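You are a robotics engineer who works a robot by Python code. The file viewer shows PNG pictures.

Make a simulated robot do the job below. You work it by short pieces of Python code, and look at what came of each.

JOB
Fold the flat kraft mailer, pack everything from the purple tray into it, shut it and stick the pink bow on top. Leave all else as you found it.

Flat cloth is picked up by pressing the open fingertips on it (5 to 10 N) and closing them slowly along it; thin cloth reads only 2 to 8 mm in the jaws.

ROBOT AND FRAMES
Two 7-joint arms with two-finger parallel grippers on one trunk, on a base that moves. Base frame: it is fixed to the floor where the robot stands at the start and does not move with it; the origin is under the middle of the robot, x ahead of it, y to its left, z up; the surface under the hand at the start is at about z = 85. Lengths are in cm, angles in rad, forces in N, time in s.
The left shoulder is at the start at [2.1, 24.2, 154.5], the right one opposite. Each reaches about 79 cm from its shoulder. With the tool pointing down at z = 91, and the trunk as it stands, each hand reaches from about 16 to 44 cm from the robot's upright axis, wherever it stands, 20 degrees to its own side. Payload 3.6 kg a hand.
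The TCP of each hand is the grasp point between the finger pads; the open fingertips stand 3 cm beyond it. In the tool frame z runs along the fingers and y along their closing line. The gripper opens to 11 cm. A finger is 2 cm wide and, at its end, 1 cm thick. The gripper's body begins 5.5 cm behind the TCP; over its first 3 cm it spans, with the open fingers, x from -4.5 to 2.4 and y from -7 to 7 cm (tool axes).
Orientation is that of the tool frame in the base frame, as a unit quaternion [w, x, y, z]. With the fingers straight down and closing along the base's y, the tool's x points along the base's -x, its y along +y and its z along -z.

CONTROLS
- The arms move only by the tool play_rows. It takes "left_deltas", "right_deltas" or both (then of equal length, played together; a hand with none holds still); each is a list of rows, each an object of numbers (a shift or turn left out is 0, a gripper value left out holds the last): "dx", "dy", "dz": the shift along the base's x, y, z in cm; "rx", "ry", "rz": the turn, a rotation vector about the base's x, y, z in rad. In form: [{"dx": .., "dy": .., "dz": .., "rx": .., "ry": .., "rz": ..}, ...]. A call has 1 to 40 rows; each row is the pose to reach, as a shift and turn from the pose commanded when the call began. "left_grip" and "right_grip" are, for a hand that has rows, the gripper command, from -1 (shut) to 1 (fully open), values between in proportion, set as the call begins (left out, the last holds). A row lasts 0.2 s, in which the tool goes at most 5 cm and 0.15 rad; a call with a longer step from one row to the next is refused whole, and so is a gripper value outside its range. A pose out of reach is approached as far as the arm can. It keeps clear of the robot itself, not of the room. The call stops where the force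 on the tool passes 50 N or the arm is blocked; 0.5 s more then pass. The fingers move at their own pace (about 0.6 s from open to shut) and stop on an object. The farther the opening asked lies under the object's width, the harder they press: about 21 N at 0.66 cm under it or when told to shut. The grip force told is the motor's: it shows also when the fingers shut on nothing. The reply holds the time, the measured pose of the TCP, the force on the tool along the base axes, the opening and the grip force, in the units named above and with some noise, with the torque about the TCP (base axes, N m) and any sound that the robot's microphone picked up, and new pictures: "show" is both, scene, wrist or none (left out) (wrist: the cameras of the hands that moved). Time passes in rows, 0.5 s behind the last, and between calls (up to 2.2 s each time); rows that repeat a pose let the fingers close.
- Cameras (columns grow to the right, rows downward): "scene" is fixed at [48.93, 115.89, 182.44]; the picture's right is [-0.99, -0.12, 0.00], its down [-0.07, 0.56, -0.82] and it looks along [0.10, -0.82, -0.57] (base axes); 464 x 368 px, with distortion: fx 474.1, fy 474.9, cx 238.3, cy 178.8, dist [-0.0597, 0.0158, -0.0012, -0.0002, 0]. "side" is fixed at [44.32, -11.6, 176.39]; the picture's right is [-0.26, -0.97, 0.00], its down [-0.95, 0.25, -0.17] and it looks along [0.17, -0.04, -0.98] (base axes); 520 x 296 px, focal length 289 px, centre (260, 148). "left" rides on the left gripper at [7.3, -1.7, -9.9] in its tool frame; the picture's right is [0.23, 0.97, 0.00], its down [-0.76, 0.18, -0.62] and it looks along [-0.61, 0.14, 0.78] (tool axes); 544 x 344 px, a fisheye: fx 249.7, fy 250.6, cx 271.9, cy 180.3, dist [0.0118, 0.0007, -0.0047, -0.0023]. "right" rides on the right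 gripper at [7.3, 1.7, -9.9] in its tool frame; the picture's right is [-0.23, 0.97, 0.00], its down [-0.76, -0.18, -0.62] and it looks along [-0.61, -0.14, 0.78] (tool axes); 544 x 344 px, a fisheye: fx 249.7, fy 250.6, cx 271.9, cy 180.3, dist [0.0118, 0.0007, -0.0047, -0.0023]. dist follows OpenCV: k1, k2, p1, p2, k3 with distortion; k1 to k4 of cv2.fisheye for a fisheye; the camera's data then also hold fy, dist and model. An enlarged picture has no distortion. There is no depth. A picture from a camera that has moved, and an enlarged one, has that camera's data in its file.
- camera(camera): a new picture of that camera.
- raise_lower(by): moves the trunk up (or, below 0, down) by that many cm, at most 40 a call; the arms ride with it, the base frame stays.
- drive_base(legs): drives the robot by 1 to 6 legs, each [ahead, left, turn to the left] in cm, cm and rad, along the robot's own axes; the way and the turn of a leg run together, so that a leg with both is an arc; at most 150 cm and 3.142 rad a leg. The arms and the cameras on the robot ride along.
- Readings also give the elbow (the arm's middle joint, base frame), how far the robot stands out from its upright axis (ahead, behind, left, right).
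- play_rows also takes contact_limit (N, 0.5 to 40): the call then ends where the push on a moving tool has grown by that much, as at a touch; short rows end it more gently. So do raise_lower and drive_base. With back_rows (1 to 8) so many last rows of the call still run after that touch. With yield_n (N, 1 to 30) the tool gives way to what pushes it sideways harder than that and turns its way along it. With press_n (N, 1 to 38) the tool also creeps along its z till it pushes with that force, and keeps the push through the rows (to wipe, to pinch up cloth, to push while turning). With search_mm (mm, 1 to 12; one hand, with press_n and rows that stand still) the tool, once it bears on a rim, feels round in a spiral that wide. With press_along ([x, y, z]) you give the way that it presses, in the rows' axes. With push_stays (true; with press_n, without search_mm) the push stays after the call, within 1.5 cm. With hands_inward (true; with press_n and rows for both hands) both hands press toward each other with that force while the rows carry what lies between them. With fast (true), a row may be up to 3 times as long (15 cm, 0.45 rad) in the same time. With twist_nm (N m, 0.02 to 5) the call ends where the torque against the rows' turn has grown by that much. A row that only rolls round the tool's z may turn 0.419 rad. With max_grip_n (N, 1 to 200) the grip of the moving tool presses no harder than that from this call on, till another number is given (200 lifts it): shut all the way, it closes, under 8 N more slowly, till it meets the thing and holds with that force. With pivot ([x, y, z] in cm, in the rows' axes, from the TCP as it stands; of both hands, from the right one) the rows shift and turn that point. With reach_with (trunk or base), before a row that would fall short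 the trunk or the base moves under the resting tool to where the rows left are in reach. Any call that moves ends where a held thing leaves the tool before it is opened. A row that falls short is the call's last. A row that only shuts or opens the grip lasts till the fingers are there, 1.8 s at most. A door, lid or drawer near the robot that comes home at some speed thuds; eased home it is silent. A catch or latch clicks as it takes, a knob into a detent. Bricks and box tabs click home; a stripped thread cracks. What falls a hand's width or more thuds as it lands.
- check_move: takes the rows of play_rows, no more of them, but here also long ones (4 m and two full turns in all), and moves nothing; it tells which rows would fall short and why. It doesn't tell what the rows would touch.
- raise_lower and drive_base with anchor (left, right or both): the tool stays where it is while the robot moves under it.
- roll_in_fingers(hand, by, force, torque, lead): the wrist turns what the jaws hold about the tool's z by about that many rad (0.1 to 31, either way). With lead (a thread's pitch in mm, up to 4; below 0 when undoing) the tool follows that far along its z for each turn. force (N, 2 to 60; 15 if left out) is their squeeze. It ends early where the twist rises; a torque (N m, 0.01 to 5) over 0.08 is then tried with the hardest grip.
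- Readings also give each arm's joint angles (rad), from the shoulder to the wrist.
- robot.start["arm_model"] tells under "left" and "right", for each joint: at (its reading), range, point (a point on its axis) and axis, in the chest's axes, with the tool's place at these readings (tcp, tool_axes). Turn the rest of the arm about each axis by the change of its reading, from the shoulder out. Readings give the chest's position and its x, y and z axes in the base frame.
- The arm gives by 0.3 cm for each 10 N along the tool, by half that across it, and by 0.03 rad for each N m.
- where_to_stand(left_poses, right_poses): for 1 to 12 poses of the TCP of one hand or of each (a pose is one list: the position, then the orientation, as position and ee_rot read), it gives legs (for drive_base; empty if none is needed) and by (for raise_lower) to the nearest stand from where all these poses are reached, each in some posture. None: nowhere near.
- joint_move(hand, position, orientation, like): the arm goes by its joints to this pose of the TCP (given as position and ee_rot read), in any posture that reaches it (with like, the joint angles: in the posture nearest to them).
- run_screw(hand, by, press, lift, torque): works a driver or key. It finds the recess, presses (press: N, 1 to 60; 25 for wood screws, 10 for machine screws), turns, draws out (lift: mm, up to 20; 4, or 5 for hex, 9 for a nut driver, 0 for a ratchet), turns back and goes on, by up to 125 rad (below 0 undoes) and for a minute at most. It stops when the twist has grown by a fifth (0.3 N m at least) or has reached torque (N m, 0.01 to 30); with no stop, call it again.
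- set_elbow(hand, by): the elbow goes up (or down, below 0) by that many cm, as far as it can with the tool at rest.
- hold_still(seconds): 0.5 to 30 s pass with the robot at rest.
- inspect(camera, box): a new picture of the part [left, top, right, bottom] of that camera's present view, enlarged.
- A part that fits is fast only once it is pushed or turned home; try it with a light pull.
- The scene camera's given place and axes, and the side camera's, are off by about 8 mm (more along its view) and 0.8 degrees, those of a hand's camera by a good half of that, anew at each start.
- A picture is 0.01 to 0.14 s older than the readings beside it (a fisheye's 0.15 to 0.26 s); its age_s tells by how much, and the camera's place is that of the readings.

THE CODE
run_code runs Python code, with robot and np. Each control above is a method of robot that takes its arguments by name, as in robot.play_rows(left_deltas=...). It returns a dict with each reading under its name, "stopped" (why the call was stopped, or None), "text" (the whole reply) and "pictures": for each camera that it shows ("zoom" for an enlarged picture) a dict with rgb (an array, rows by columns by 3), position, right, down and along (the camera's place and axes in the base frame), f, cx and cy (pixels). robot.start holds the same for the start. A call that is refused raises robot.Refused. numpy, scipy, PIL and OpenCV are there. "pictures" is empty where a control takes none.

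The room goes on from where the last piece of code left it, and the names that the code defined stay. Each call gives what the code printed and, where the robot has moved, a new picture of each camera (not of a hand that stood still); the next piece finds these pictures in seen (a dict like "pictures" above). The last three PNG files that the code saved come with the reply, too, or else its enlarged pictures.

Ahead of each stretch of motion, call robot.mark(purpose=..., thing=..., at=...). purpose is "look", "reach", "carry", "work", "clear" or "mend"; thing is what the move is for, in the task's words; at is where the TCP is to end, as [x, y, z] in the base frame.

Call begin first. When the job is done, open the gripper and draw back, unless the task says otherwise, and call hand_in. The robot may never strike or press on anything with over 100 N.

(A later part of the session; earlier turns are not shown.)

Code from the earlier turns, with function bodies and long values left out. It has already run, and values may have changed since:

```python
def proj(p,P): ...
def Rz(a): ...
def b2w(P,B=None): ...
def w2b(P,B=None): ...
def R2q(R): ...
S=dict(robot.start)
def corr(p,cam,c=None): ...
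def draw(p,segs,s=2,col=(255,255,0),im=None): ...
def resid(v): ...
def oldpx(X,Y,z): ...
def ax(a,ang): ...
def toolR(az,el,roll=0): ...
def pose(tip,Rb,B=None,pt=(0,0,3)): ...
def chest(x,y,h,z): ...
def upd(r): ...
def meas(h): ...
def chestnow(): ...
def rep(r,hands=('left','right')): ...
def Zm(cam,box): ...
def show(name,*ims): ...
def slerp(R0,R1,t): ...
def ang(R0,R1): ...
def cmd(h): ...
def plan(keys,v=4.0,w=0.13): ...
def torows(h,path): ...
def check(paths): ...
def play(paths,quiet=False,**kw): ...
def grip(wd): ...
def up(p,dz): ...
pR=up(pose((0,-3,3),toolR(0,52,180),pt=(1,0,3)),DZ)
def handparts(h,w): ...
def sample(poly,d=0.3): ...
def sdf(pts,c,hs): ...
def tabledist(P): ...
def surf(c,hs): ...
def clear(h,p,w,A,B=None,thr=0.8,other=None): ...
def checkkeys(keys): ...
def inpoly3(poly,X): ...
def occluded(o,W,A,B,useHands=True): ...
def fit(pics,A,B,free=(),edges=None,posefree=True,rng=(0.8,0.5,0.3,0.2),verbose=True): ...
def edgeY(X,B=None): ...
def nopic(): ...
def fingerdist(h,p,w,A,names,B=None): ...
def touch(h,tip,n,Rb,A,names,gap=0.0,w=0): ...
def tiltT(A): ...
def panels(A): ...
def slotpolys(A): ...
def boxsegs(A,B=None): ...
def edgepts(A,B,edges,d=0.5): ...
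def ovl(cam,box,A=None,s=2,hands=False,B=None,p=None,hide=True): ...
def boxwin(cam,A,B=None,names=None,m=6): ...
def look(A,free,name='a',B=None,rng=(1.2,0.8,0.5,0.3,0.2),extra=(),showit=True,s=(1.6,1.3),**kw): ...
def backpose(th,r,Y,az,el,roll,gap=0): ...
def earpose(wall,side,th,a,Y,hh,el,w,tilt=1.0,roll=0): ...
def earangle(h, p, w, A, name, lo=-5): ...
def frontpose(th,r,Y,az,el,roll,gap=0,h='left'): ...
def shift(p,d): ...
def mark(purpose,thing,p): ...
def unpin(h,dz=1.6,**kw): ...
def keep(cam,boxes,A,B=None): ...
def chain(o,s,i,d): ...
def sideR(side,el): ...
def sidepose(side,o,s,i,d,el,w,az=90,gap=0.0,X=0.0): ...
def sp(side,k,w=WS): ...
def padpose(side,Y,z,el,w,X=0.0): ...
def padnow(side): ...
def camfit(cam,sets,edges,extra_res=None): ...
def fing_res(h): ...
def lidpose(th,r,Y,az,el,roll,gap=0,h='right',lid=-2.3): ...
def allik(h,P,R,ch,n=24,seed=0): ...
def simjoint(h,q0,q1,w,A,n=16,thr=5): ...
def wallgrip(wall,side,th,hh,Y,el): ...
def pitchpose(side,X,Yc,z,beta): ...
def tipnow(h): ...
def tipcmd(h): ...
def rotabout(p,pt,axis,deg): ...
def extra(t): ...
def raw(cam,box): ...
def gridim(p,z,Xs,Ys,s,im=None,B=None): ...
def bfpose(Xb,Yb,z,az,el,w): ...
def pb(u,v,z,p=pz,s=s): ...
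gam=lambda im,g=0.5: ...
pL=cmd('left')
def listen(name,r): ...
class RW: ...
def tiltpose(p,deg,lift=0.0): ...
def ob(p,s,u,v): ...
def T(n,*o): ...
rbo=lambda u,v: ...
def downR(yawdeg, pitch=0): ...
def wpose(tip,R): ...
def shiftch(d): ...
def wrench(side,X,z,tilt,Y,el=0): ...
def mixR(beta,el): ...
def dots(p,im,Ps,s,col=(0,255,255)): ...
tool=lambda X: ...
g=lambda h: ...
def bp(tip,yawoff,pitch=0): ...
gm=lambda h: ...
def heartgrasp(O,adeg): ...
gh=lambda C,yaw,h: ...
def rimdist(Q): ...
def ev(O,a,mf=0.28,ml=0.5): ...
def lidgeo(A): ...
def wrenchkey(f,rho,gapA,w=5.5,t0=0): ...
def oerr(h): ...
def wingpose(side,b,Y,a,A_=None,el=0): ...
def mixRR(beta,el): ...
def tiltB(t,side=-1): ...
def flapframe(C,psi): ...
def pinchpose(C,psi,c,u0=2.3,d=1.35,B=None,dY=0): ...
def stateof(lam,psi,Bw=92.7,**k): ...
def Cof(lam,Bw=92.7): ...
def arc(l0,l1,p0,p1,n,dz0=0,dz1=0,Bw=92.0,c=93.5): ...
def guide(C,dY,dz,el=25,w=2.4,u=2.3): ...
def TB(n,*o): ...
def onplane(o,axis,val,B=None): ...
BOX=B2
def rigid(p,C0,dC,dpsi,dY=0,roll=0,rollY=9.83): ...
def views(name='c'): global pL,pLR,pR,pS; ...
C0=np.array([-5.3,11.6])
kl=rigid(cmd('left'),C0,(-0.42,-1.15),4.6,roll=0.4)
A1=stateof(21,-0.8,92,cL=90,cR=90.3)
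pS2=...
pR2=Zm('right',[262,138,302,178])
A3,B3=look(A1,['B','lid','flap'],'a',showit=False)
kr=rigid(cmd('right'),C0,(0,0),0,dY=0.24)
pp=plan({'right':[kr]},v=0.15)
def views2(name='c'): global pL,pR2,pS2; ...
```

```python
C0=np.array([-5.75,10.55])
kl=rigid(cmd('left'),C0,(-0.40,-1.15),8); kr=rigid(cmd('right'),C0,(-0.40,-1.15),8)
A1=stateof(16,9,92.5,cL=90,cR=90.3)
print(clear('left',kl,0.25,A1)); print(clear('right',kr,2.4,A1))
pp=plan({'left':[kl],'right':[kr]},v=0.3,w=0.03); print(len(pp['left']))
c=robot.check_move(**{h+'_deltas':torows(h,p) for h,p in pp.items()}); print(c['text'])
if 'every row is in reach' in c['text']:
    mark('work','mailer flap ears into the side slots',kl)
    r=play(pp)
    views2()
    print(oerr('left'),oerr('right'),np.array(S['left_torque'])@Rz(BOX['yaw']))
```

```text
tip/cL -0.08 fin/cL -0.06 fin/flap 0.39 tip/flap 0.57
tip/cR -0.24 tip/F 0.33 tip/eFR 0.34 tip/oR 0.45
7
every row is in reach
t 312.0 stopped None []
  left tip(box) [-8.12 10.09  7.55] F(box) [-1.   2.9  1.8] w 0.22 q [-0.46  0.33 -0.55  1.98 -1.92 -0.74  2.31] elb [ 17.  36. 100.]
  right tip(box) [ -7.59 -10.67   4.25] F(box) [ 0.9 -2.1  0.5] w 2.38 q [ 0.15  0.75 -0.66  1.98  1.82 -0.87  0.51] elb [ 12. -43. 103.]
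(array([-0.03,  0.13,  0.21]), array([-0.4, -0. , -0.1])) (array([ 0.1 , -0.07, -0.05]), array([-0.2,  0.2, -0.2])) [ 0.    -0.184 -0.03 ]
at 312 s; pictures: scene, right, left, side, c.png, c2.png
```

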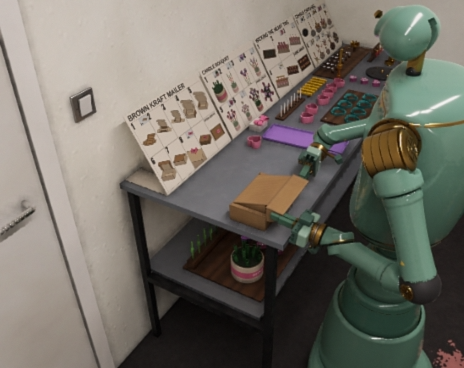

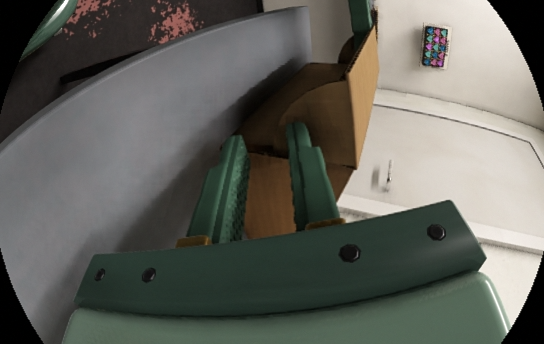

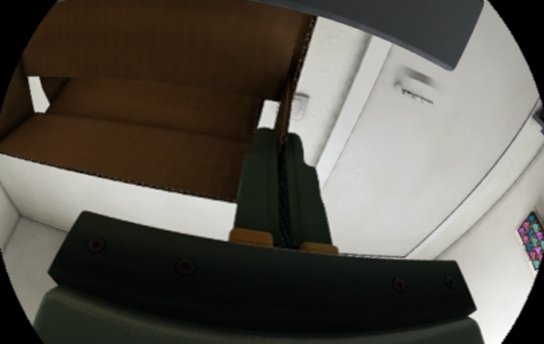

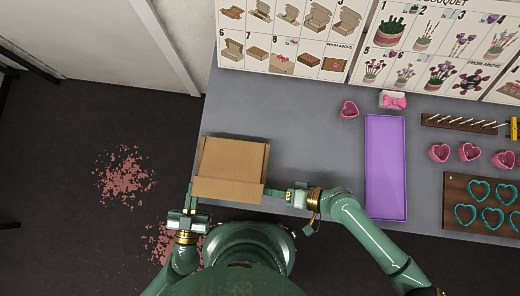

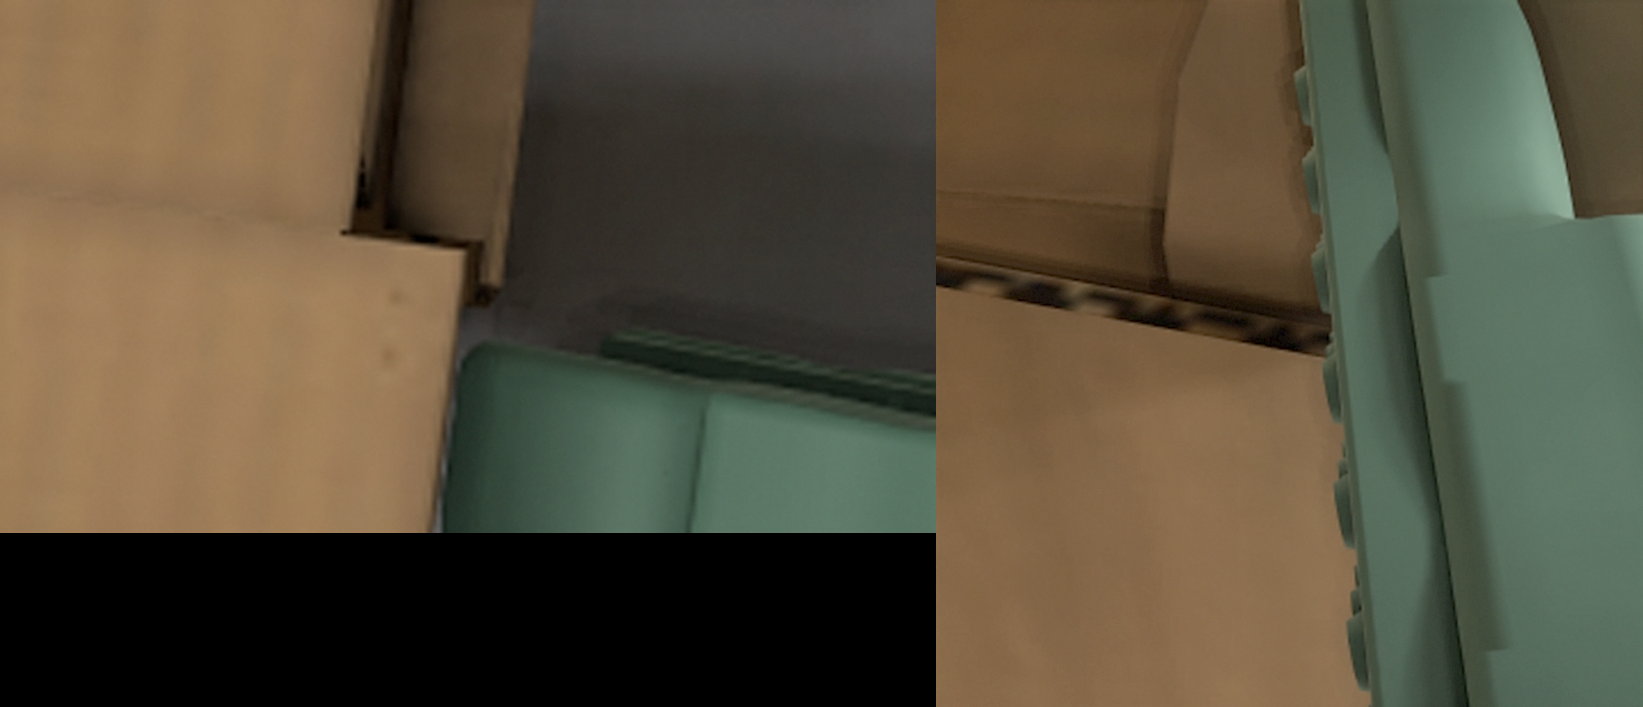

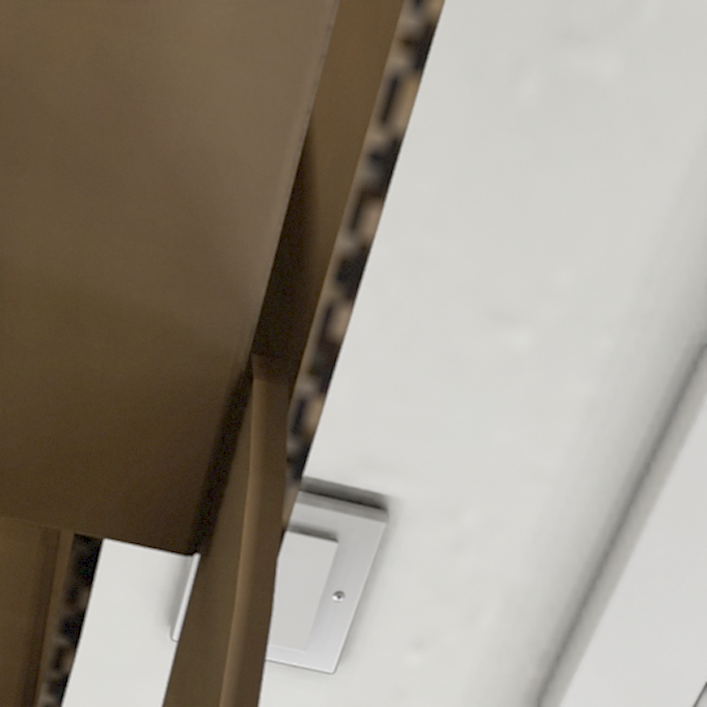

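```python
A3,B3=look(A1,['B','lid','flap'],'a',showit=True); print(lidgeo(A3)[1])
c=proj(corr(robot.start['pictures']['scene'],'scene'),b2w(np.array([[-6.3,10,5.5]])))[0]
pc=Zm('scene',[c[0]-22,c[1]-22,c[0]+22,c[1]+22])
show('c',gam(draw(pc,[],1.9),0.6),gam(ovl(0,0,A3,1.9,p=pc,B=B3),0.6))
for Y in (-8,-4,0,4,8,10,12): 
    xs=np.arange(-25,0,0.1); W=b2w(np.c_[xs,np.full(len(xs),Y),np.full(len(xs),-1.0)],B3); d=tabledist(W); print(Y, xs[np.argmax(d<=0)] if (d<=0).any() else None)
print([ (j['range']) for j in robot.start['arm_model']['left']['joints']] if 'joints' in robot.start['arm_model']['left'] else robot.start['arm_model']['left'])
```

```text
fit o [58.01 -6.72 85.15] yaw -22.33 {'B': np.float64(91.7), 'lid': np.float64(72.8), 'flap': np.float64(22.7)} n [119, 92] med 0.027
[-6.15   9.292]
-8 -13.899999999999842
-4 -13.79999999999984
0 -13.79999999999984
4 -13.79999999999984
8 -13.69999999999984
10 -13.69999999999984
12 -13.69999999999984
{'at': [0.17436, -0.05952, -0.55309, 1.55858, 0.79063, -2.15653, 1.31161], 'range': [[-1.15192, 2.96706], [-0.40143, 2.56563], [-2.56563, 2.56563], [0.03491, 2.51327], [-2.86234, 2.86234], [-2.86234, 2.86234], [-3.00197, 3.00197]], 'point': [[1.96, 17.38, 0.02], [1.96, 24.18, 0.02], [3.58, 23.63, -9.18], [9.8, 20.8, -30.13], [17.96, 15.8, -31.46], [34.31, 5.52, -28.2], [34.32, 5.52, -33.7]], 'axis': [[0.0, -1.0, 0.0001], [0.9848, 0.0, 0.1738], [-0.1735, 0.0595, 0.983], [-0.5261, -0.8494, -0.0414], [-0.8346, 0.5251, -0.1667], [-0.8384, -0.222, 0.4978], [-0.0028, 0.0, 1.0]], 'slides': [False, False, False, False, False, False, False], 'tcp': [34.36, 5.52, -47.2], 'tool_axes': [[-1.0, 0.0, -0.0028], [0.0, 1.0, 0.0], [0.0028, 0.0, -1.0]]}
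at 312 s; pictures: a.png, c.png
```

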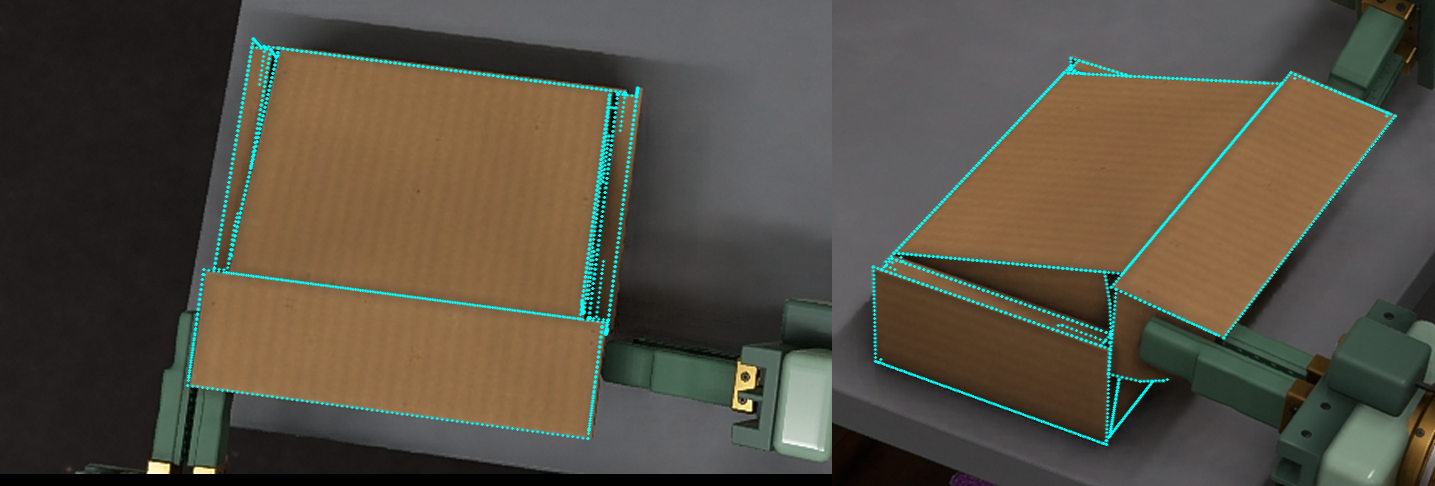

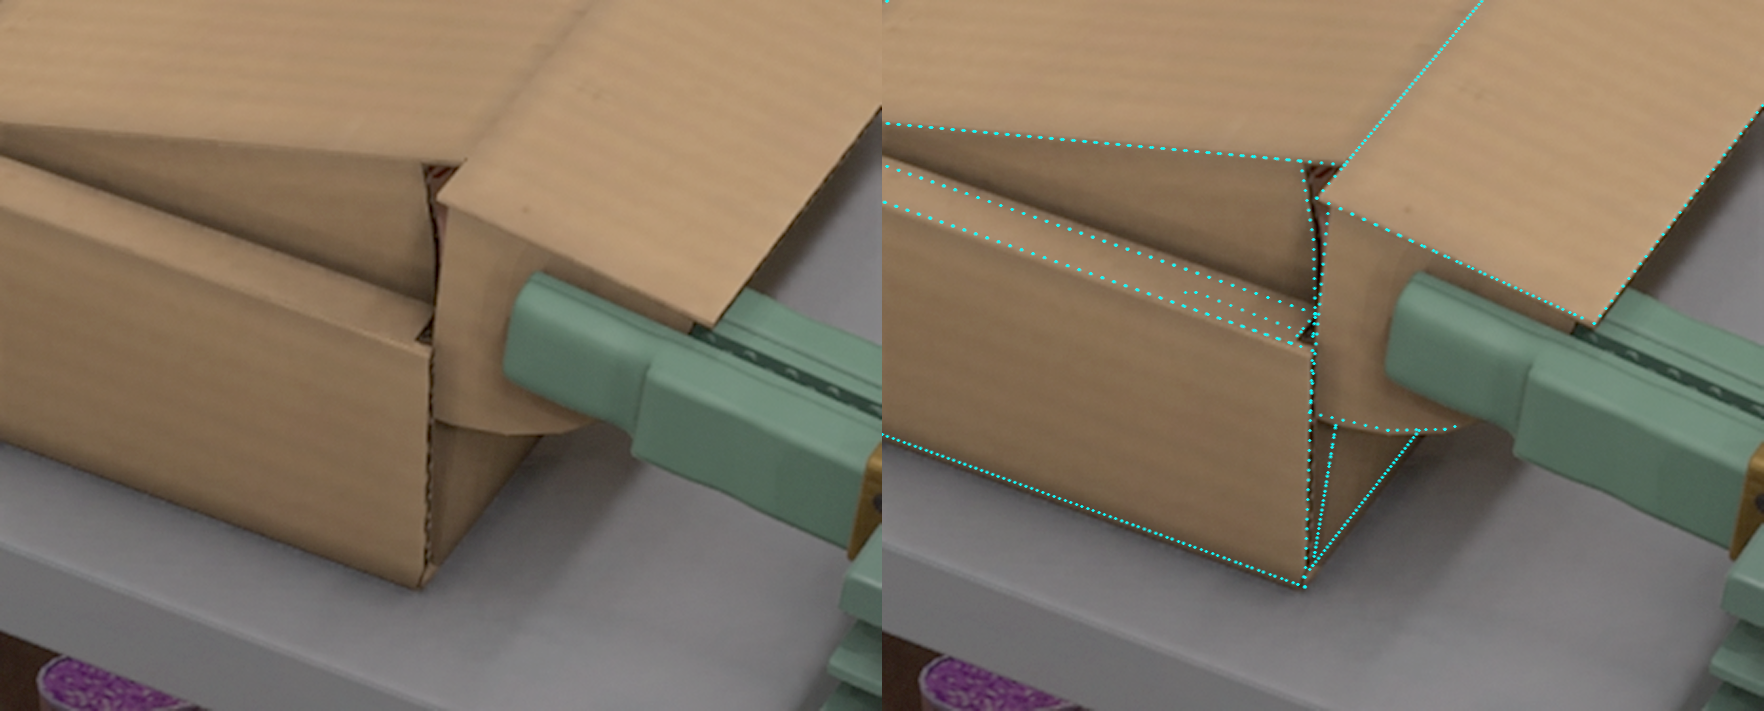

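```python
BOX=B3; A=dict(A3)
C0=np.array([-6.15,9.29])
kl=rigid(cmd('left'),C0,(-0.23,-0.95),9.5)
A1=stateof(11,16.7,91.8,cL=90,cR=90.3)
print(clear('left',kl,0.25,A1,thr=2.5))
def sp(X,Y,z,el=25): return pose(np.array([X,Y,z]),sideR(-1,el))
t0=w2b(cmd('right')[0]+3*cmd('right')[1][:,2]); print(t0)
k0=(cmd('right')[0]+Rz(BOX['yaw'])@np.array([0,-1.1,0.8]),cmd('right')[1])
kr=[k0,sp(-6.6,-12.0,9.6),sp(-5.6,-10.2,11.2),sp(-4.9,-6.0,10.6),sp(-4.8,-4.8,9.8),sp(-4.8,-4.6,9.2)]
pr_=plan({'right':kr},v=[0.7,2.2,2.2,2.4,1.2,0.5])['right']
pl_=plan({'left':[kl]},v=0.3,w=0.026)['left']; print(len(pr_),len(pl_))
n=len(pr_); pl_=pl_+[pl_[-1]]*(n-len(pl_))
for i,p in enumerate(pr_):
    t=min(1,(i+1)/7); Ai=stateof(15.5-4.5*t,7.2+9.5*t,91.8,cL=90,cR=90.3)
    print(i,w2b(p[0]+3*p[1][:,2]).round(1),clear('right',p,max(0,2.4-1.2*i),Ai,thr=1.0,other=('left',pl_[i],0.25)))
pp={'left':pl_,'right':pr_}
c=robot.check_move(**{h+'_deltas':torows(h,p) for h,p in pp.items()}); print(c['text'])
```

```text
fin/cL -0.18 tip/cL -0.17 fin/flap 0.44 tip/flap 0.57 tip/F 0.94 tip/eFL 0.95 tip/oL 1.33 tip/iL 1.81 tip/sL 1.92 tip/wL 2.01 tip/lid 2.20 body/TABLE 2.22
[ -7.781 -10.841   4.302]
13 7
0 [ -7.8 -11.4   4.7] tip/cR 0.47 tip/oR 0.82
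1 [ -7.8 -11.9   5.1] 
2 [ -7.4 -12.    6.6] 
3 [ -7.  -12.    8.1] 
4 [ -6.6 -12.    9.6] 
5 [ -6.1 -11.1  10.4] 
6 [ -5.6 -10.2  11.2] 
7 [-5.2 -8.1 10.9] 
8 [-4.9 -6.  10.6] 
9 [-4.8 -5.4 10.2] tip/lid 0.88 tip/flap 0.94
10 [-4.8 -4.8  9.8] tip/lid 0.50 tip/flap 0.66 fin/lid 0.90 fin/flap 0.95
11 [-4.8 -4.7  9.5] tip/lid 0.20 tip/flap 0.49 fin/lid 0.61 fin/flap 0.68
12 [-4.8 -4.6  9.2] tip/lid -0.05 fin/lid 0.34 tip/flap 0.45 fin/flap 0.47
every row is in reach
at 312 s; pictures: scene, side
```

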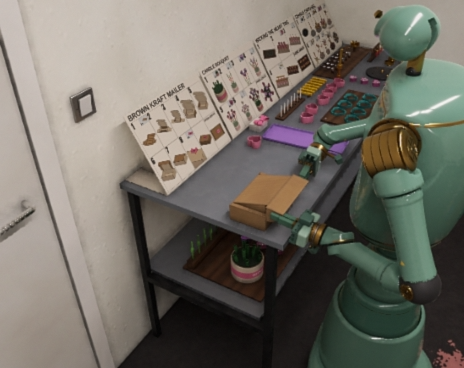

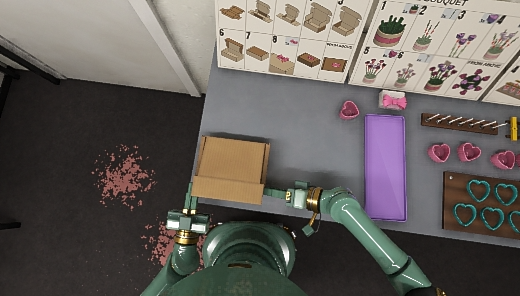

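```python
pr_[-2]=sp(-4.8,-4.7,9.55); pr_[-1]=sp(-4.8,-4.6,9.3)
pp={'left':pl_,'right':pr_}
mark('work','mailer lid and flap',pr_[-1])
r=play(pp,right_grip=-1)
A3,B3=look(A1,['B','lid','flap'],'a',showit=True); print(lidgeo(A3)[1])
pc=Zm('scene',[c0-22 for c0 in proj(corr(robot.start['pictures']['scene'],'scene'),b2w(np.array([[-6.3,10,5.]])))[0]]+[c0+22 for c0 in proj(corr(robot.start['pictures']['scene'],'scene'),b2w(np.array([[-6.3,10,5.]])))[0]])
pR=Zm('right',[150,60,340,200])
show('c',gam(draw(pc,[],1.9),0.6),gam(draw(pR,[],1.6),0.7))
print(oerr('left'),oerr('right'))
```

```text
t 314.9 stopped None []
  left tip(box) [-8.18  9.68  6.19] F(box) [0.2 0.7 1.5] w 0.22 q [-0.34  0.34 -0.63  1.76 -2.05 -1.02  2.62] elb [21. 35. 98.]
  right tip(box) [-4.7  -4.68  9.3 ] F(box) [ 0.5  0.2 -0.5] w 0.0 q [ 0.42  0.63 -0.79  1.96  1.72 -0.96  0.95] elb [ 19. -42. 102.]
fit o [58.01 -6.94 85.15] yaw -22.16 {'B': np.float64(92.0), 'lid': np.float64(77.6), 'flap': np.float64(24.9)} n [91, 90] med 0.016
[-6.421  8.216]
(array([-0.17, -0.05,  0.11]), array([-0.3,  0.1, -0.1])) (array([ 0.09, -0.08,  0.01]), array([-0.3, -0.2, -0.2]))
at 315 s; pictures: scene, right, left, side, a.png, c.png
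```

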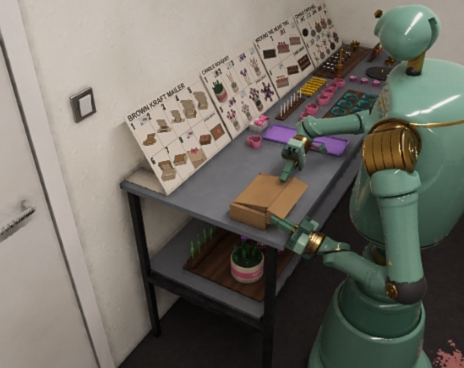

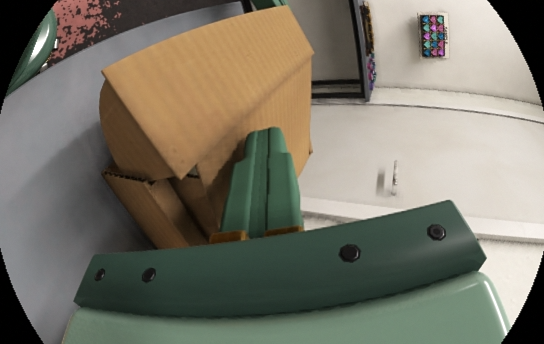

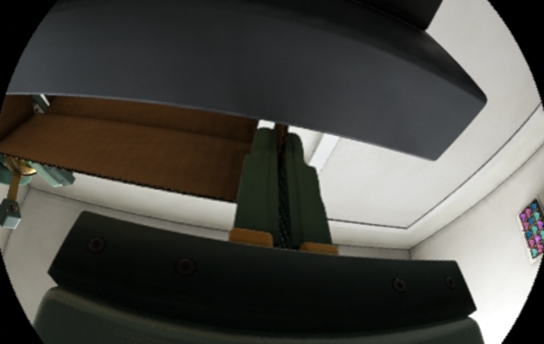

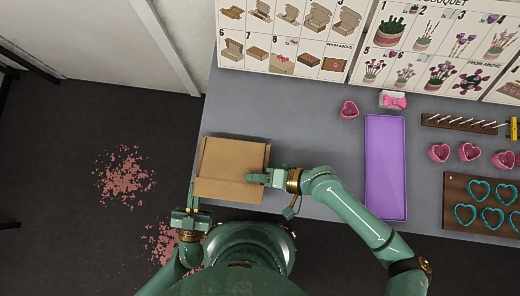

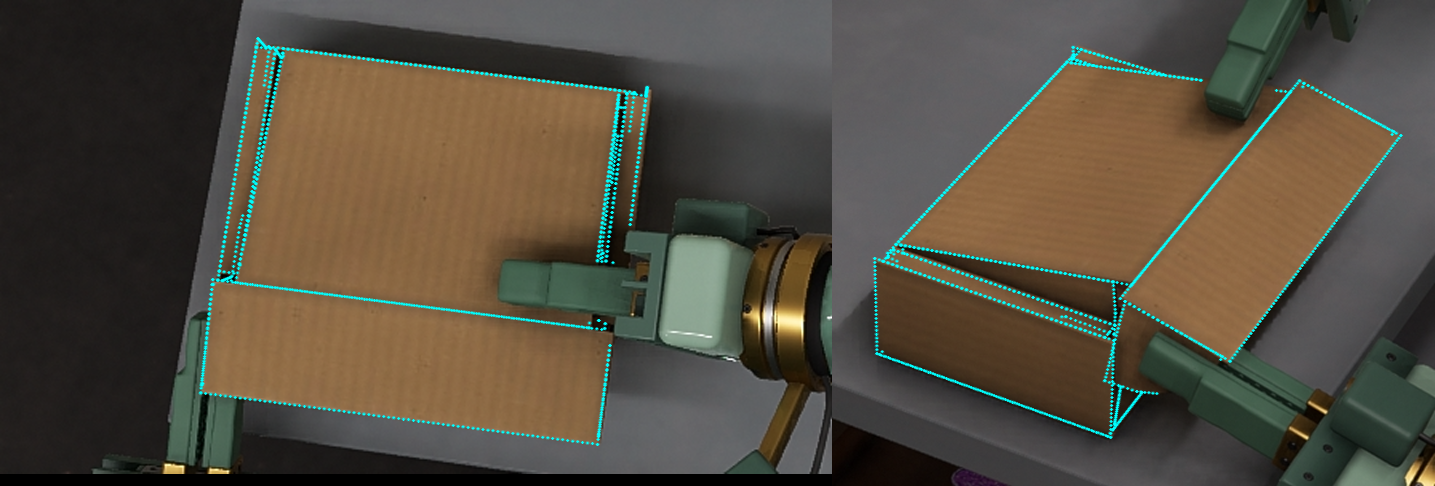

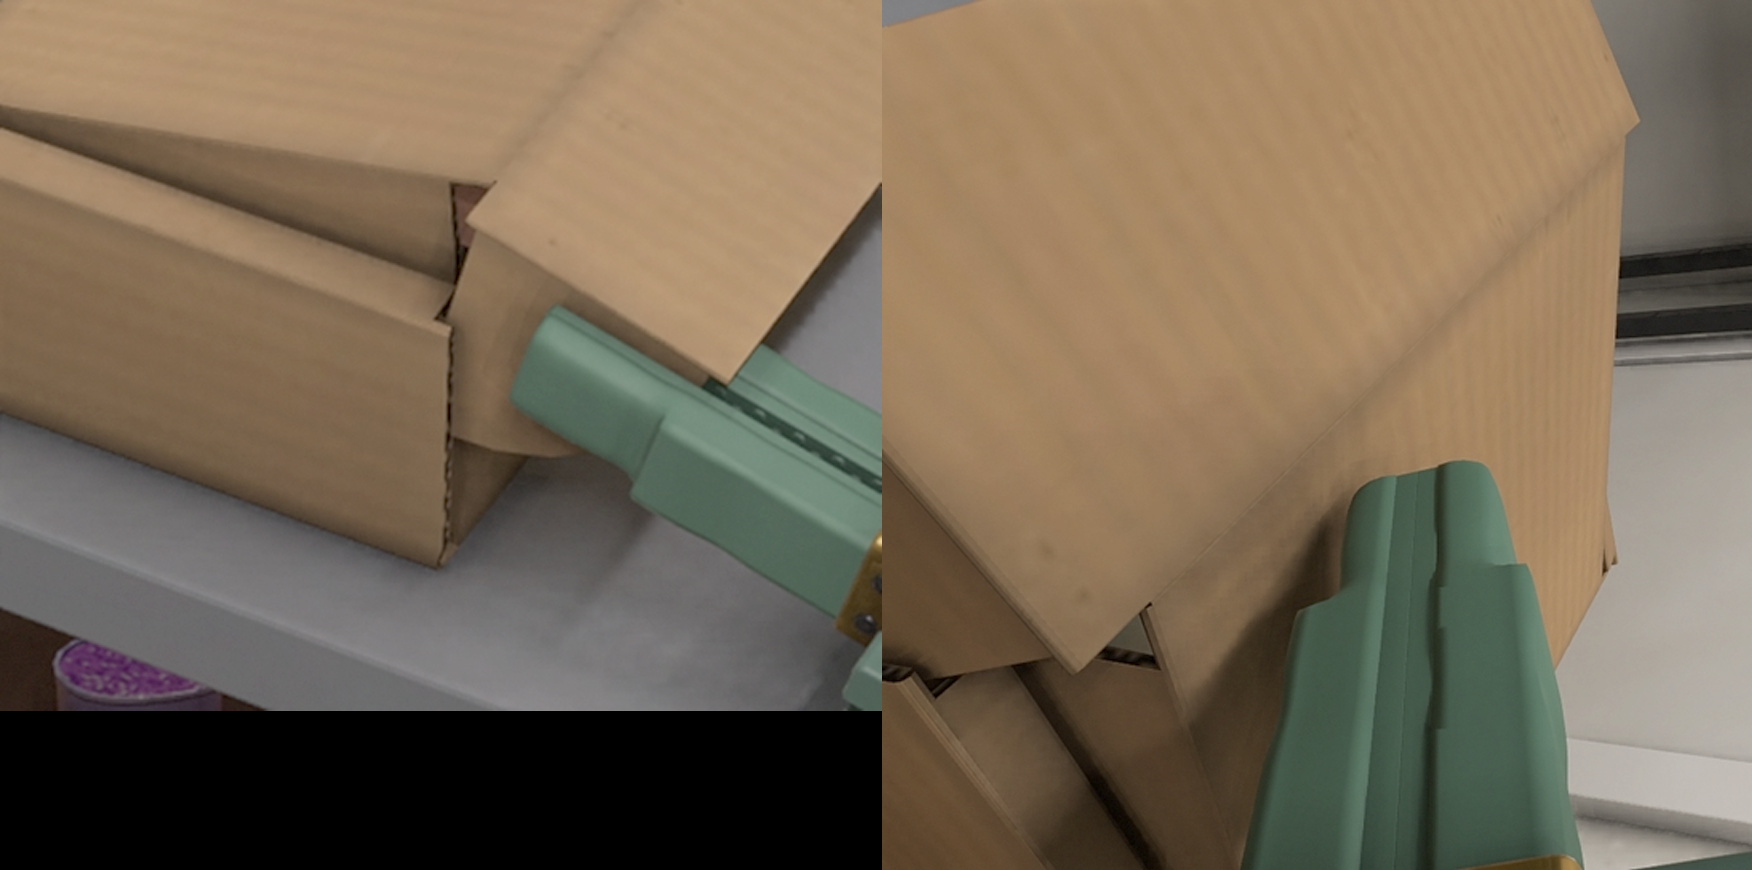

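```python
BOX=B3; A=dict(A3)
Pl,Rl=cmd('left')
def fp(X,Y,z,el): return pose(np.array([X,Y,z]),toolR(0,el,180))
print((Rz(BOX['yaw']).T@Rl).round(2), toolR(0,-15,180).round(2))
k=[(Pl+Rl@np.array([0.05,0,-0.1]),Rl),(Pl+Rl@np.array([0.3,0,-1.0]),Rl),(Pl+Rl@np.array([0.4,0,-4.9]),Rl),fp(-13.9,7.5,5.2,-4),fp(-13.7,4.0,5.8,10)]
pl_=plan({'left':k},v=[1,0.5,1.4,1.3,1.3],w=0.07)['left']
hold=6
kr=[sp(-4.8,-4.6,9.1),sp(-4.9,-4.6,7.5),sp(-4.92,-4.6,7.0)]
pr_=plan({'right':kr},v=[1,0.45,0.25])['right']
pr_=[pr_[0]]*hold+pr_[1:]
n=max(len(pl_),len(pr_)); pl_+= [pl_[-1]]*(n-len(pl_)); pr_+=[pr_[-1]]*(n-len(pr_))
for i in range(n):
    z=w2b(pr_[i][0]+3*pr_[i][1][:,2])[2]; lam=0.5+(z-7.0)/0.19/1.05
    print(i,w2b(pl_[i][0]+3*pl_[i][1][:,2]).round(1),round(z,2),'|',clear('left',pl_[i],1.6,stateof(lam,16,92),thr=1.0,other=('right',pr_[i],0)),'|',clear('right',pr_[i],0,stateof(lam,16,92),thr=0.3))
pp={'left':pl_,'right':pr_}
c=robot.check_move(**{h+'_deltas':torows(h,p) for h,p in pp.items()}); print(c['text'])
```

```text
[[ 0.27 -0.01  0.96]
 [ 0.01  1.    0.  ]
 [-0.96  0.    0.27]] [[ 0.26  0.    0.97]
 [-0.    1.    0.  ]
 [-0.97 -0.    0.26]]
0 [-8.1  9.9  6. ] 9.1 | fin/flap 0.56 tip/cL 0.61 fin/cL 0.61 tip/flap 0.67 | tip/lid -0.09 fin/lid 0.25
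1 [-8.5  9.9  5.8] 9.1 | tip/cL 0.61 fin/cL 0.62 fin/flap 0.69 tip/flap 0.79 | tip/lid -0.09 fin/lid 0.25
2 [-8.9  9.9  5.5] 9.1 | tip/cL 0.61 fin/cL 0.64 fin/flap 0.81 tip/flap 0.91 | tip/lid -0.09 fin/lid 0.25
3 [-10.2   9.9   5.1] 9.1 | tip/cL 0.62 tip/flap 0.94 | tip/lid -0.09 fin/lid 0.25
4 [-11.4   9.9   4.8] 9.1 | tip/cL 0.86 tip/flap 0.98 | tip/lid -0.09 fin/lid 0.25
5 [-12.7   9.9   4.4] 9.1 |  | tip/lid -0.09 fin/lid 0.25
6 [-13.1   9.1   4.7] 8.7 |  | tip/lid -0.09 fin/lid 0.26
7 [-13.5   8.3   4.9] 8.3 |  | tip/lid -0.08 fin/lid 0.28
8 [-13.9   7.5   5.2] 7.9 |  | tip/lid -0.08 fin/lid 0.29
9 [-13.8   6.6   5.3] 7.5 |  | tip/lid -0.07
10 [-13.8   5.8   5.5] 7.33 |  | tip/lid -0.07
11 [-13.8   4.9   5.7] 7.17 |  | tip/lid -0.06
12 [-13.7   4.    5.8] 7.0 |  | tip/lid -0.06
left hand would fall short: row 13 (row 13: the arm would meet the robot's body; short by 1.0 cm and 0.052 rad; the last pose is in reach with the trunk moved by 5.0 cm; with reach_with the robot looks for a place from which the rows are in reach)
at 315 s; pictures: scene, side
```

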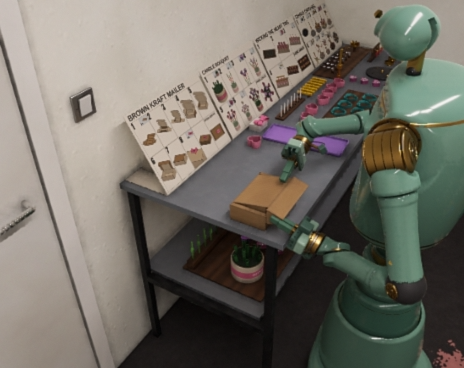

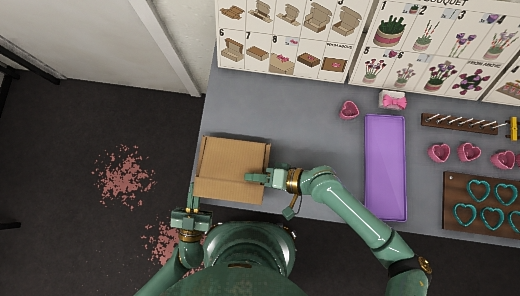

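```python
def fp(X,Y,z,el,az=0): return pose(np.array([X,Y,z]),toolR(az,el,180))
k=[(Pl+Rl@np.array([0.05,0,-0.1]),Rl),(Pl+Rl@np.array([0.3,0,-1.0]),Rl),(Pl+Rl@np.array([0.4,0,-4.9]),Rl),fp(-13.9,7.5,5.2,-4,-9),fp(-13.7,4.0,5.8,10,-20)]
pl_=plan({'left':k},v=[1,0.5,1.4,1.3,1.3],w=0.085)['left']
pr_=plan({'right':kr},v=[1,0.45,0.25])['right']; pr_=[pr_[0]]*hold+pr_[1:]
n=max(len(pl_),len(pr_)); pl_+= [pl_[-1]]*(n-len(pl_)); pr_+=[pr_[-1]]*(n-len(pr_))
ext=[fp(-12.5,3.5,4.6,12,-20),fp(-11,3.5,3.3,12,-20),fp(-9.5,3.5,2.6,12,-20),fp(-7,3.5,2.4,12,-20)]
for p in pl_[6:]+ext: print(w2b(p[0]+3*p[1][:,2]).round(1),clear('left',p,0,stateof(0.5,89,92),thr=1.5,other=('right',pr_[-1],0)))
c=robot.check_move(left_deltas=torows('left',pl_+ext),right_deltas=torows('right',pr_+[pr_[-1]]*len(ext))); print(n,c['text'])
```

```text
[-13.    9.3   4.6] 
[-13.3   8.7   4.8] 
[-13.6   8.1   5. ] 
[-13.9   7.5   5.2] 
[-13.8   6.6   5.3] 
[-13.8   5.8   5.5] 
[-13.7   4.9   5.7] 
[-13.7   4.    5.8] 
[-12.5   3.5   4.6] 
[-11.    3.5   3.3] 
[-9.5  3.5  2.6] 
[-7.   3.5  2.4] tip/flap -0.21 tip/F -0.05 tip/base 1.32 tip/TABLE 1.42 fin/flap 1.43
14 every row is in reach
at 315 s; pictures: scene, side
```

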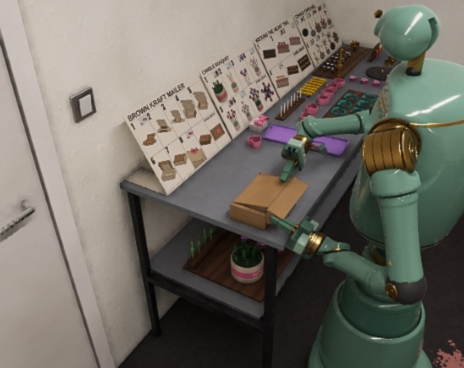

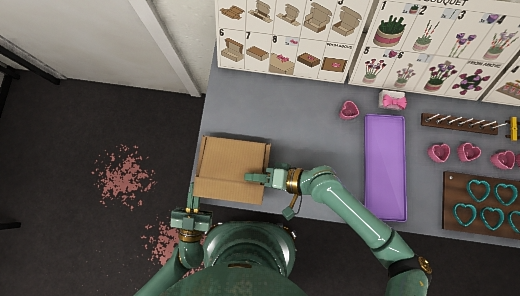

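```python
pp={'left':[(Pl,Rl)]+pl_,'right':[sp(-4.78,-4.6,9.2)]+pr_}
mark('work','mailer lid',pr_[-1])
r=play(pp,left_grip=grip(1.6))
A1=stateof(0.5,45,92,cL=90,cR=90)
A3,B3=look(A1,['B','lid','flap'],'a',showit=True,rng=(2,1.2,0.8,0.5,0.3,0.2)); print(lidgeo(A3)[1])
pR=Zm('right',[100,40,380,220]); pL=Zm('left',[60,0,420,200])
show('c',gam(draw(pL,[],1.6),0.6),gam(draw(pR,[],1.6),0.7))
print(oerr('left'),oerr('right'))
```

```text
t 318.5 stopped None []
  left tip(box) [-13.83   3.95   5.83] F(box) [ 0.4 -0.6 -0.3] w 1.62 q [-0.69  0.29 -0.42  2.2  -1.78 -0.08  1.75] elb [ 12.  37. 103.]
  right tip(box) [-4.73 -4.75  6.99] F(box) [-0.3 -0.5  0. ] w 0.0 q [ 0.39  0.62 -0.79  1.9   1.74 -0.95  0.85] elb [ 19. -41. 102.]
fit o [58.03 -7.22 85.15] yaw -21.24 {'B': np.float64(91.9), 'lid': np.float64(88.2), 'flap': np.float64(37.9)} n [134, 97] med 0.020
[-6.617  5.936]
(array([-0.13, -0.05,  0.03]), array([-0.3,  0.2,  0.1])) (array([ 0.17, -0.14,  0.  ]), array([-0.3, -0. , -0.4]))
at 318 s; pictures: scene, right, left, side, a.png, c.png
```

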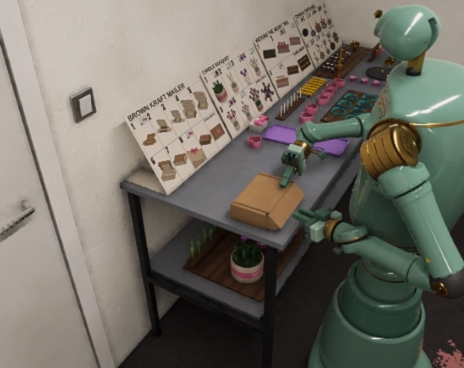

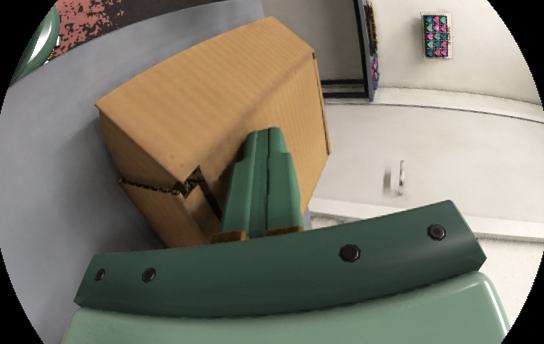

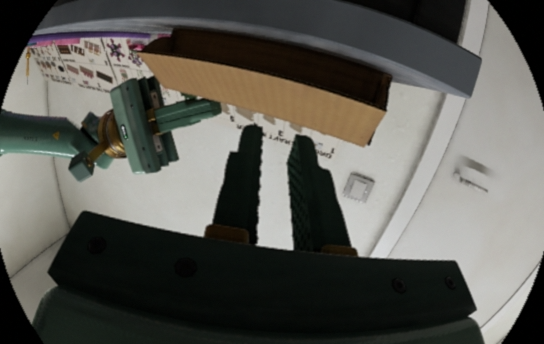

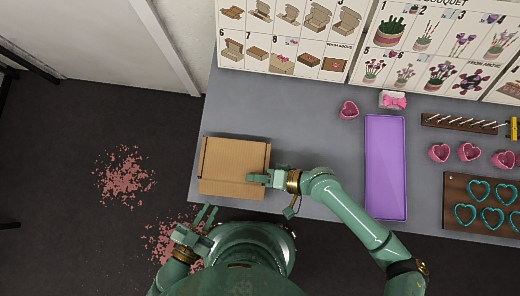

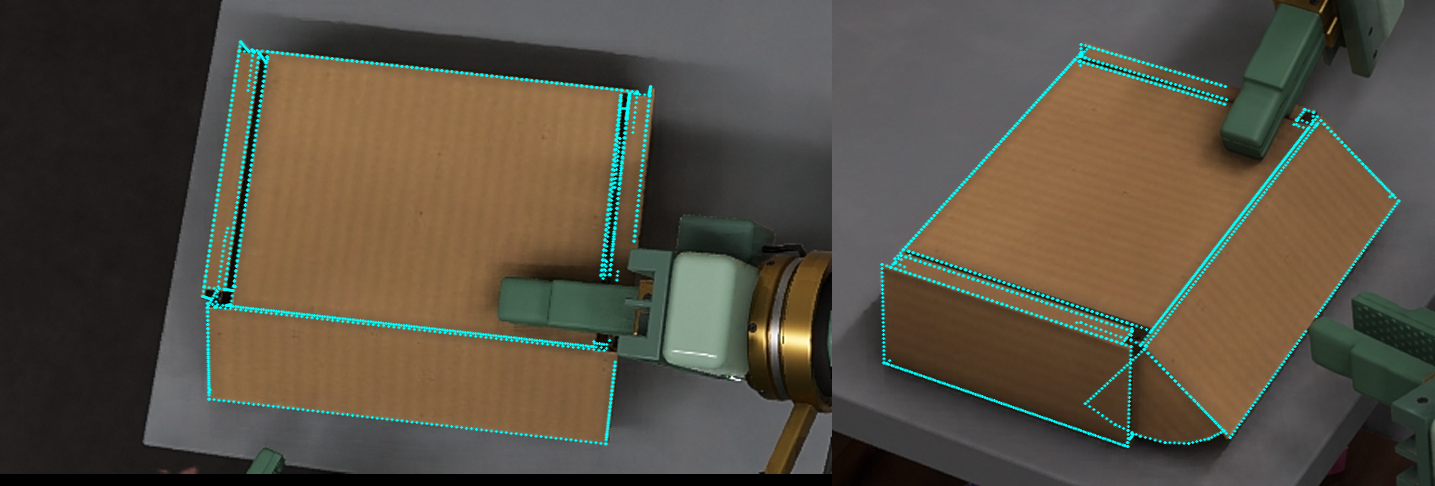

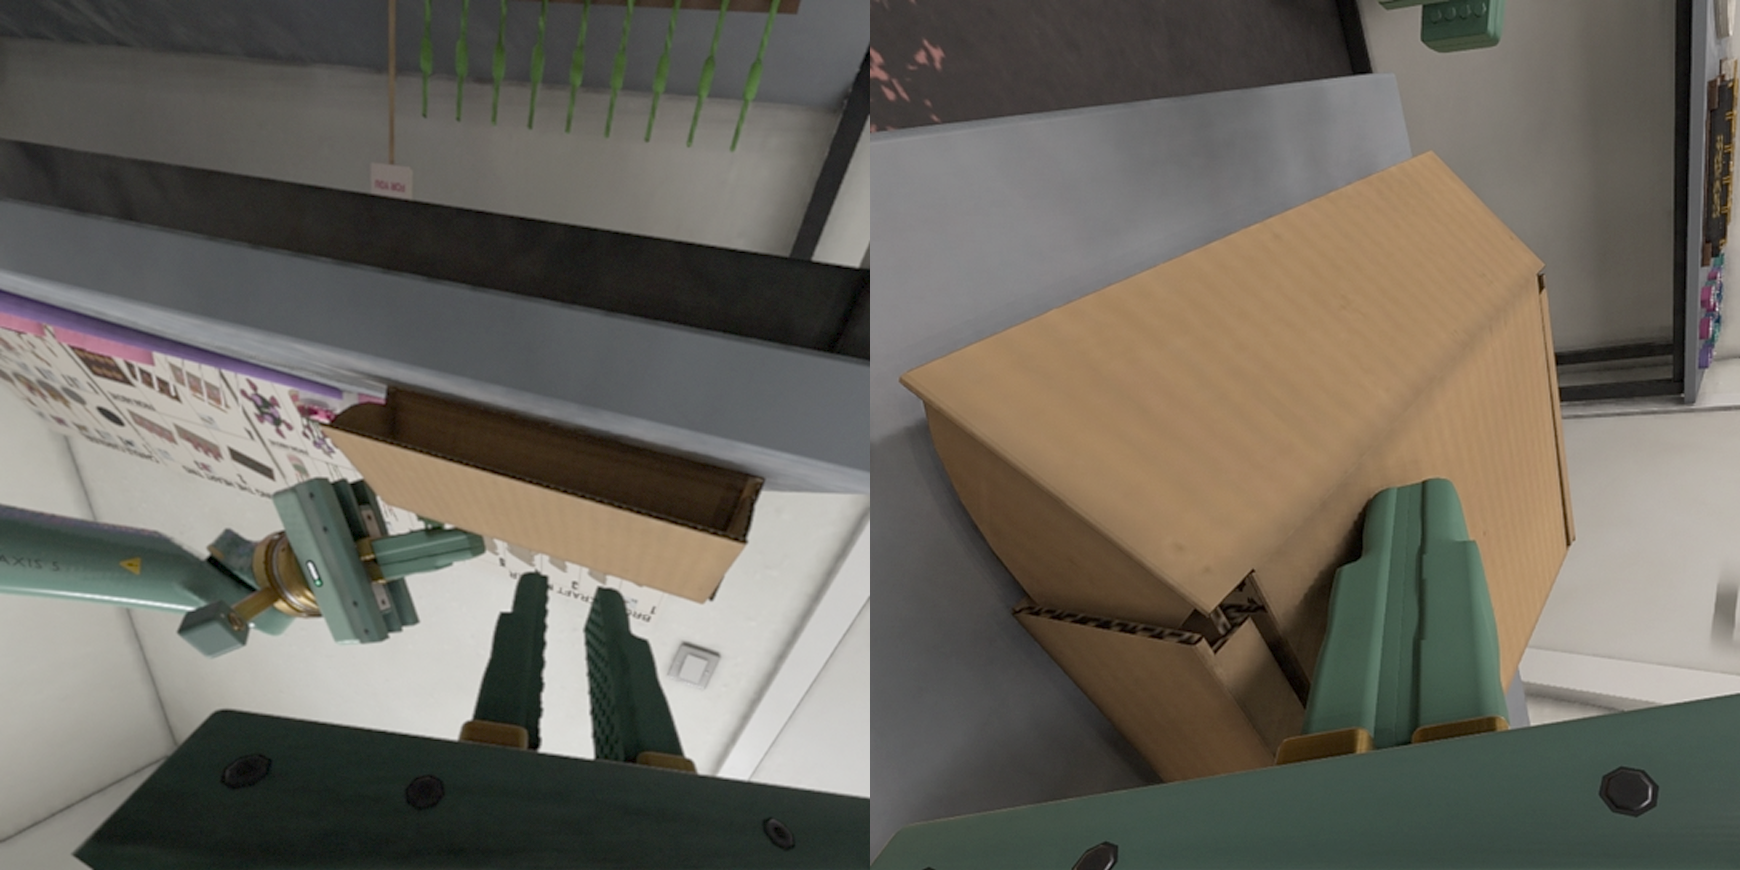

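```python
BOX=B3; A=dict(A3)
Cc=np.array([-6.6,5.93])
def flappush(psi,r=4.4,Y=3.5,el=10,az=-20,gap=0.0,zmin=1.95):
    Rb=toolR(az,el,180); O,u,v=flapframe(Cc,psi); nrm=-v
    corners=np.array([[sx*0.9,sy*0.85,-0.05] for sx in(1,-1) for sy in(1,-1)])@Rb.T
    low=corners[np.argmin(corners@nrm+0.3*corners[:,2])]
    tip=O+r*u+(0.135+gap)*nrm-low; tip[1]=Y
    if tip[2]<zmin: tip=tip-u*(zmin-tip[2])/(-u[2])
    d=((tip+corners-O)@nrm).min()-0.135-gap; tip=tip-d*nrm
    return pose(tip,Rb)
k=[flappush(38,gap=0.7)]+[flappush(a) for a in (42,50,58,66,74,81,87,92)]
pl_=plan({'left':k},v=[1.3]+[0.9]*8)['left']
for p in pl_: print(w2b(p[0]+3*p[1][:,2]).round(2),clear('left',p,0,stateof(0,92,92),thr=1.3,other=('right',cmd('right'),0)))
Pr,Rr=cmd('right'); pr_=[(Pr+np.array([0,0,-0.15]),Rr),(Pr+np.array([0,0,-0.3]),Rr)]; pr_+=[pr_[-1]]*(len(pl_)-2)
pp={'left':pl_,'right':pr_}
c=robot.check_move(**{h+'_deltas':torows(h,p) for h,p in pp.items()}); print(c['text'])
```

```text
[-12.72   4.15   5.45] 
[-11.7    3.82   5.1 ] 
[-10.68   3.5    4.76] 
[-10.37   3.5    4.36] 
[-10.06   3.5    3.96] 
[-9.63  3.5   3.52] 
[-9.14  3.5   3.15] 
[-8.61  3.5   2.84] 
[-8.04  3.5   2.62] tip/flap 0.88 tip/F 0.91
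[-7.53  3.5   2.48] tip/flap 0.40 tip/F 0.43
[-7.26  3.5   2.43] tip/flap 0.16 tip/F 0.17
[-7.03  3.5   2.39] tip/flap -0.05 tip/F -0.01
every row is in reach
at 318 s; pictures: scene, side
```

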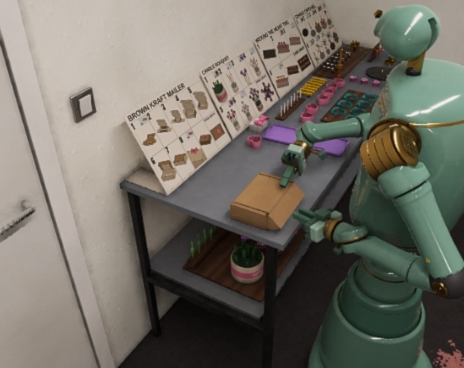

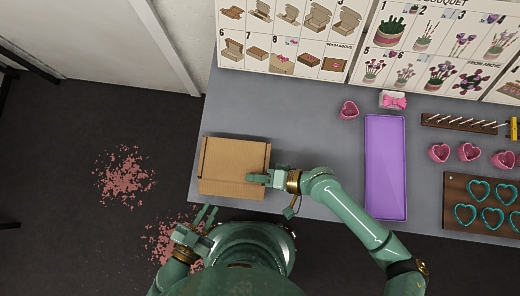

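```python
k=[flappush(38,r=4.7,gap=0.7)]+[flappush(a,r=4.7) for a in (42,50,58,66,74,81,87,92)]
pl_=plan({'left':k},v=[1.3]+[0.9]*8)['left']; pl_+=[pl_[-1]]*2
pr_=[(Pr+np.array([0,0,-0.15]),Rr),(Pr+np.array([0,0,-0.3]),Rr)]; pr_+=[pr_[-1]]*(len(pl_)-2)
pp={'left':pl_,'right':pr_}
mark('work','front flap of the mailer',pl_[-1])
r=play(pp,left_grip=-1); print(extra(r['text']))
A1=stateof(0,86,92,cL=90,cR=90,F=89)
A3,B3=look(A1,['B','lid','flap'],'a',showit=True); print(lidgeo(A3)[1])
pR=Zm('right',[100,40,380,220]); pL=Zm('left',[60,0,420,200])
show('c',gam(draw(pL,[],1.6),0.6),gam(draw(pR,[],1.6),0.7))
print(oerr('left'),oerr('right'))
```

```text
t 321.3 stopped None []
  left tip(box) [-7.23  3.58  2.4 ] F(box) [-3.8  1.   4.1] w 0.0 q [-0.49  0.13 -0.35  1.98 -1.78  0.06  1.66] elb [15. 31. 99.]
  right tip(box) [-4.75 -4.44  6.72] F(box) [ 2.6 -1.5  4.1] w 0.0 q [ 0.39  0.61 -0.79  1.88  1.76 -0.95  0.83] elb [ 19. -41. 101.]
[]
fit o [57.93 -7.73 85.15] yaw -26.18 {'B': np.float64(98.6), 'lid': np.float64(81.0), 'flap': np.float64(84.3)} n [135, 90] med 0.024
[-7.292  5.995]
(array([-0.2 ,  0.1 ,  0.31]), array([-0.2,  0.1, -0.4])) (array([ 0.35, -0.17,  0.02]), array([-0.1, -0.1, -0. ]))
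at 321 s; pictures: scene, left, side, a.png, c.png
```

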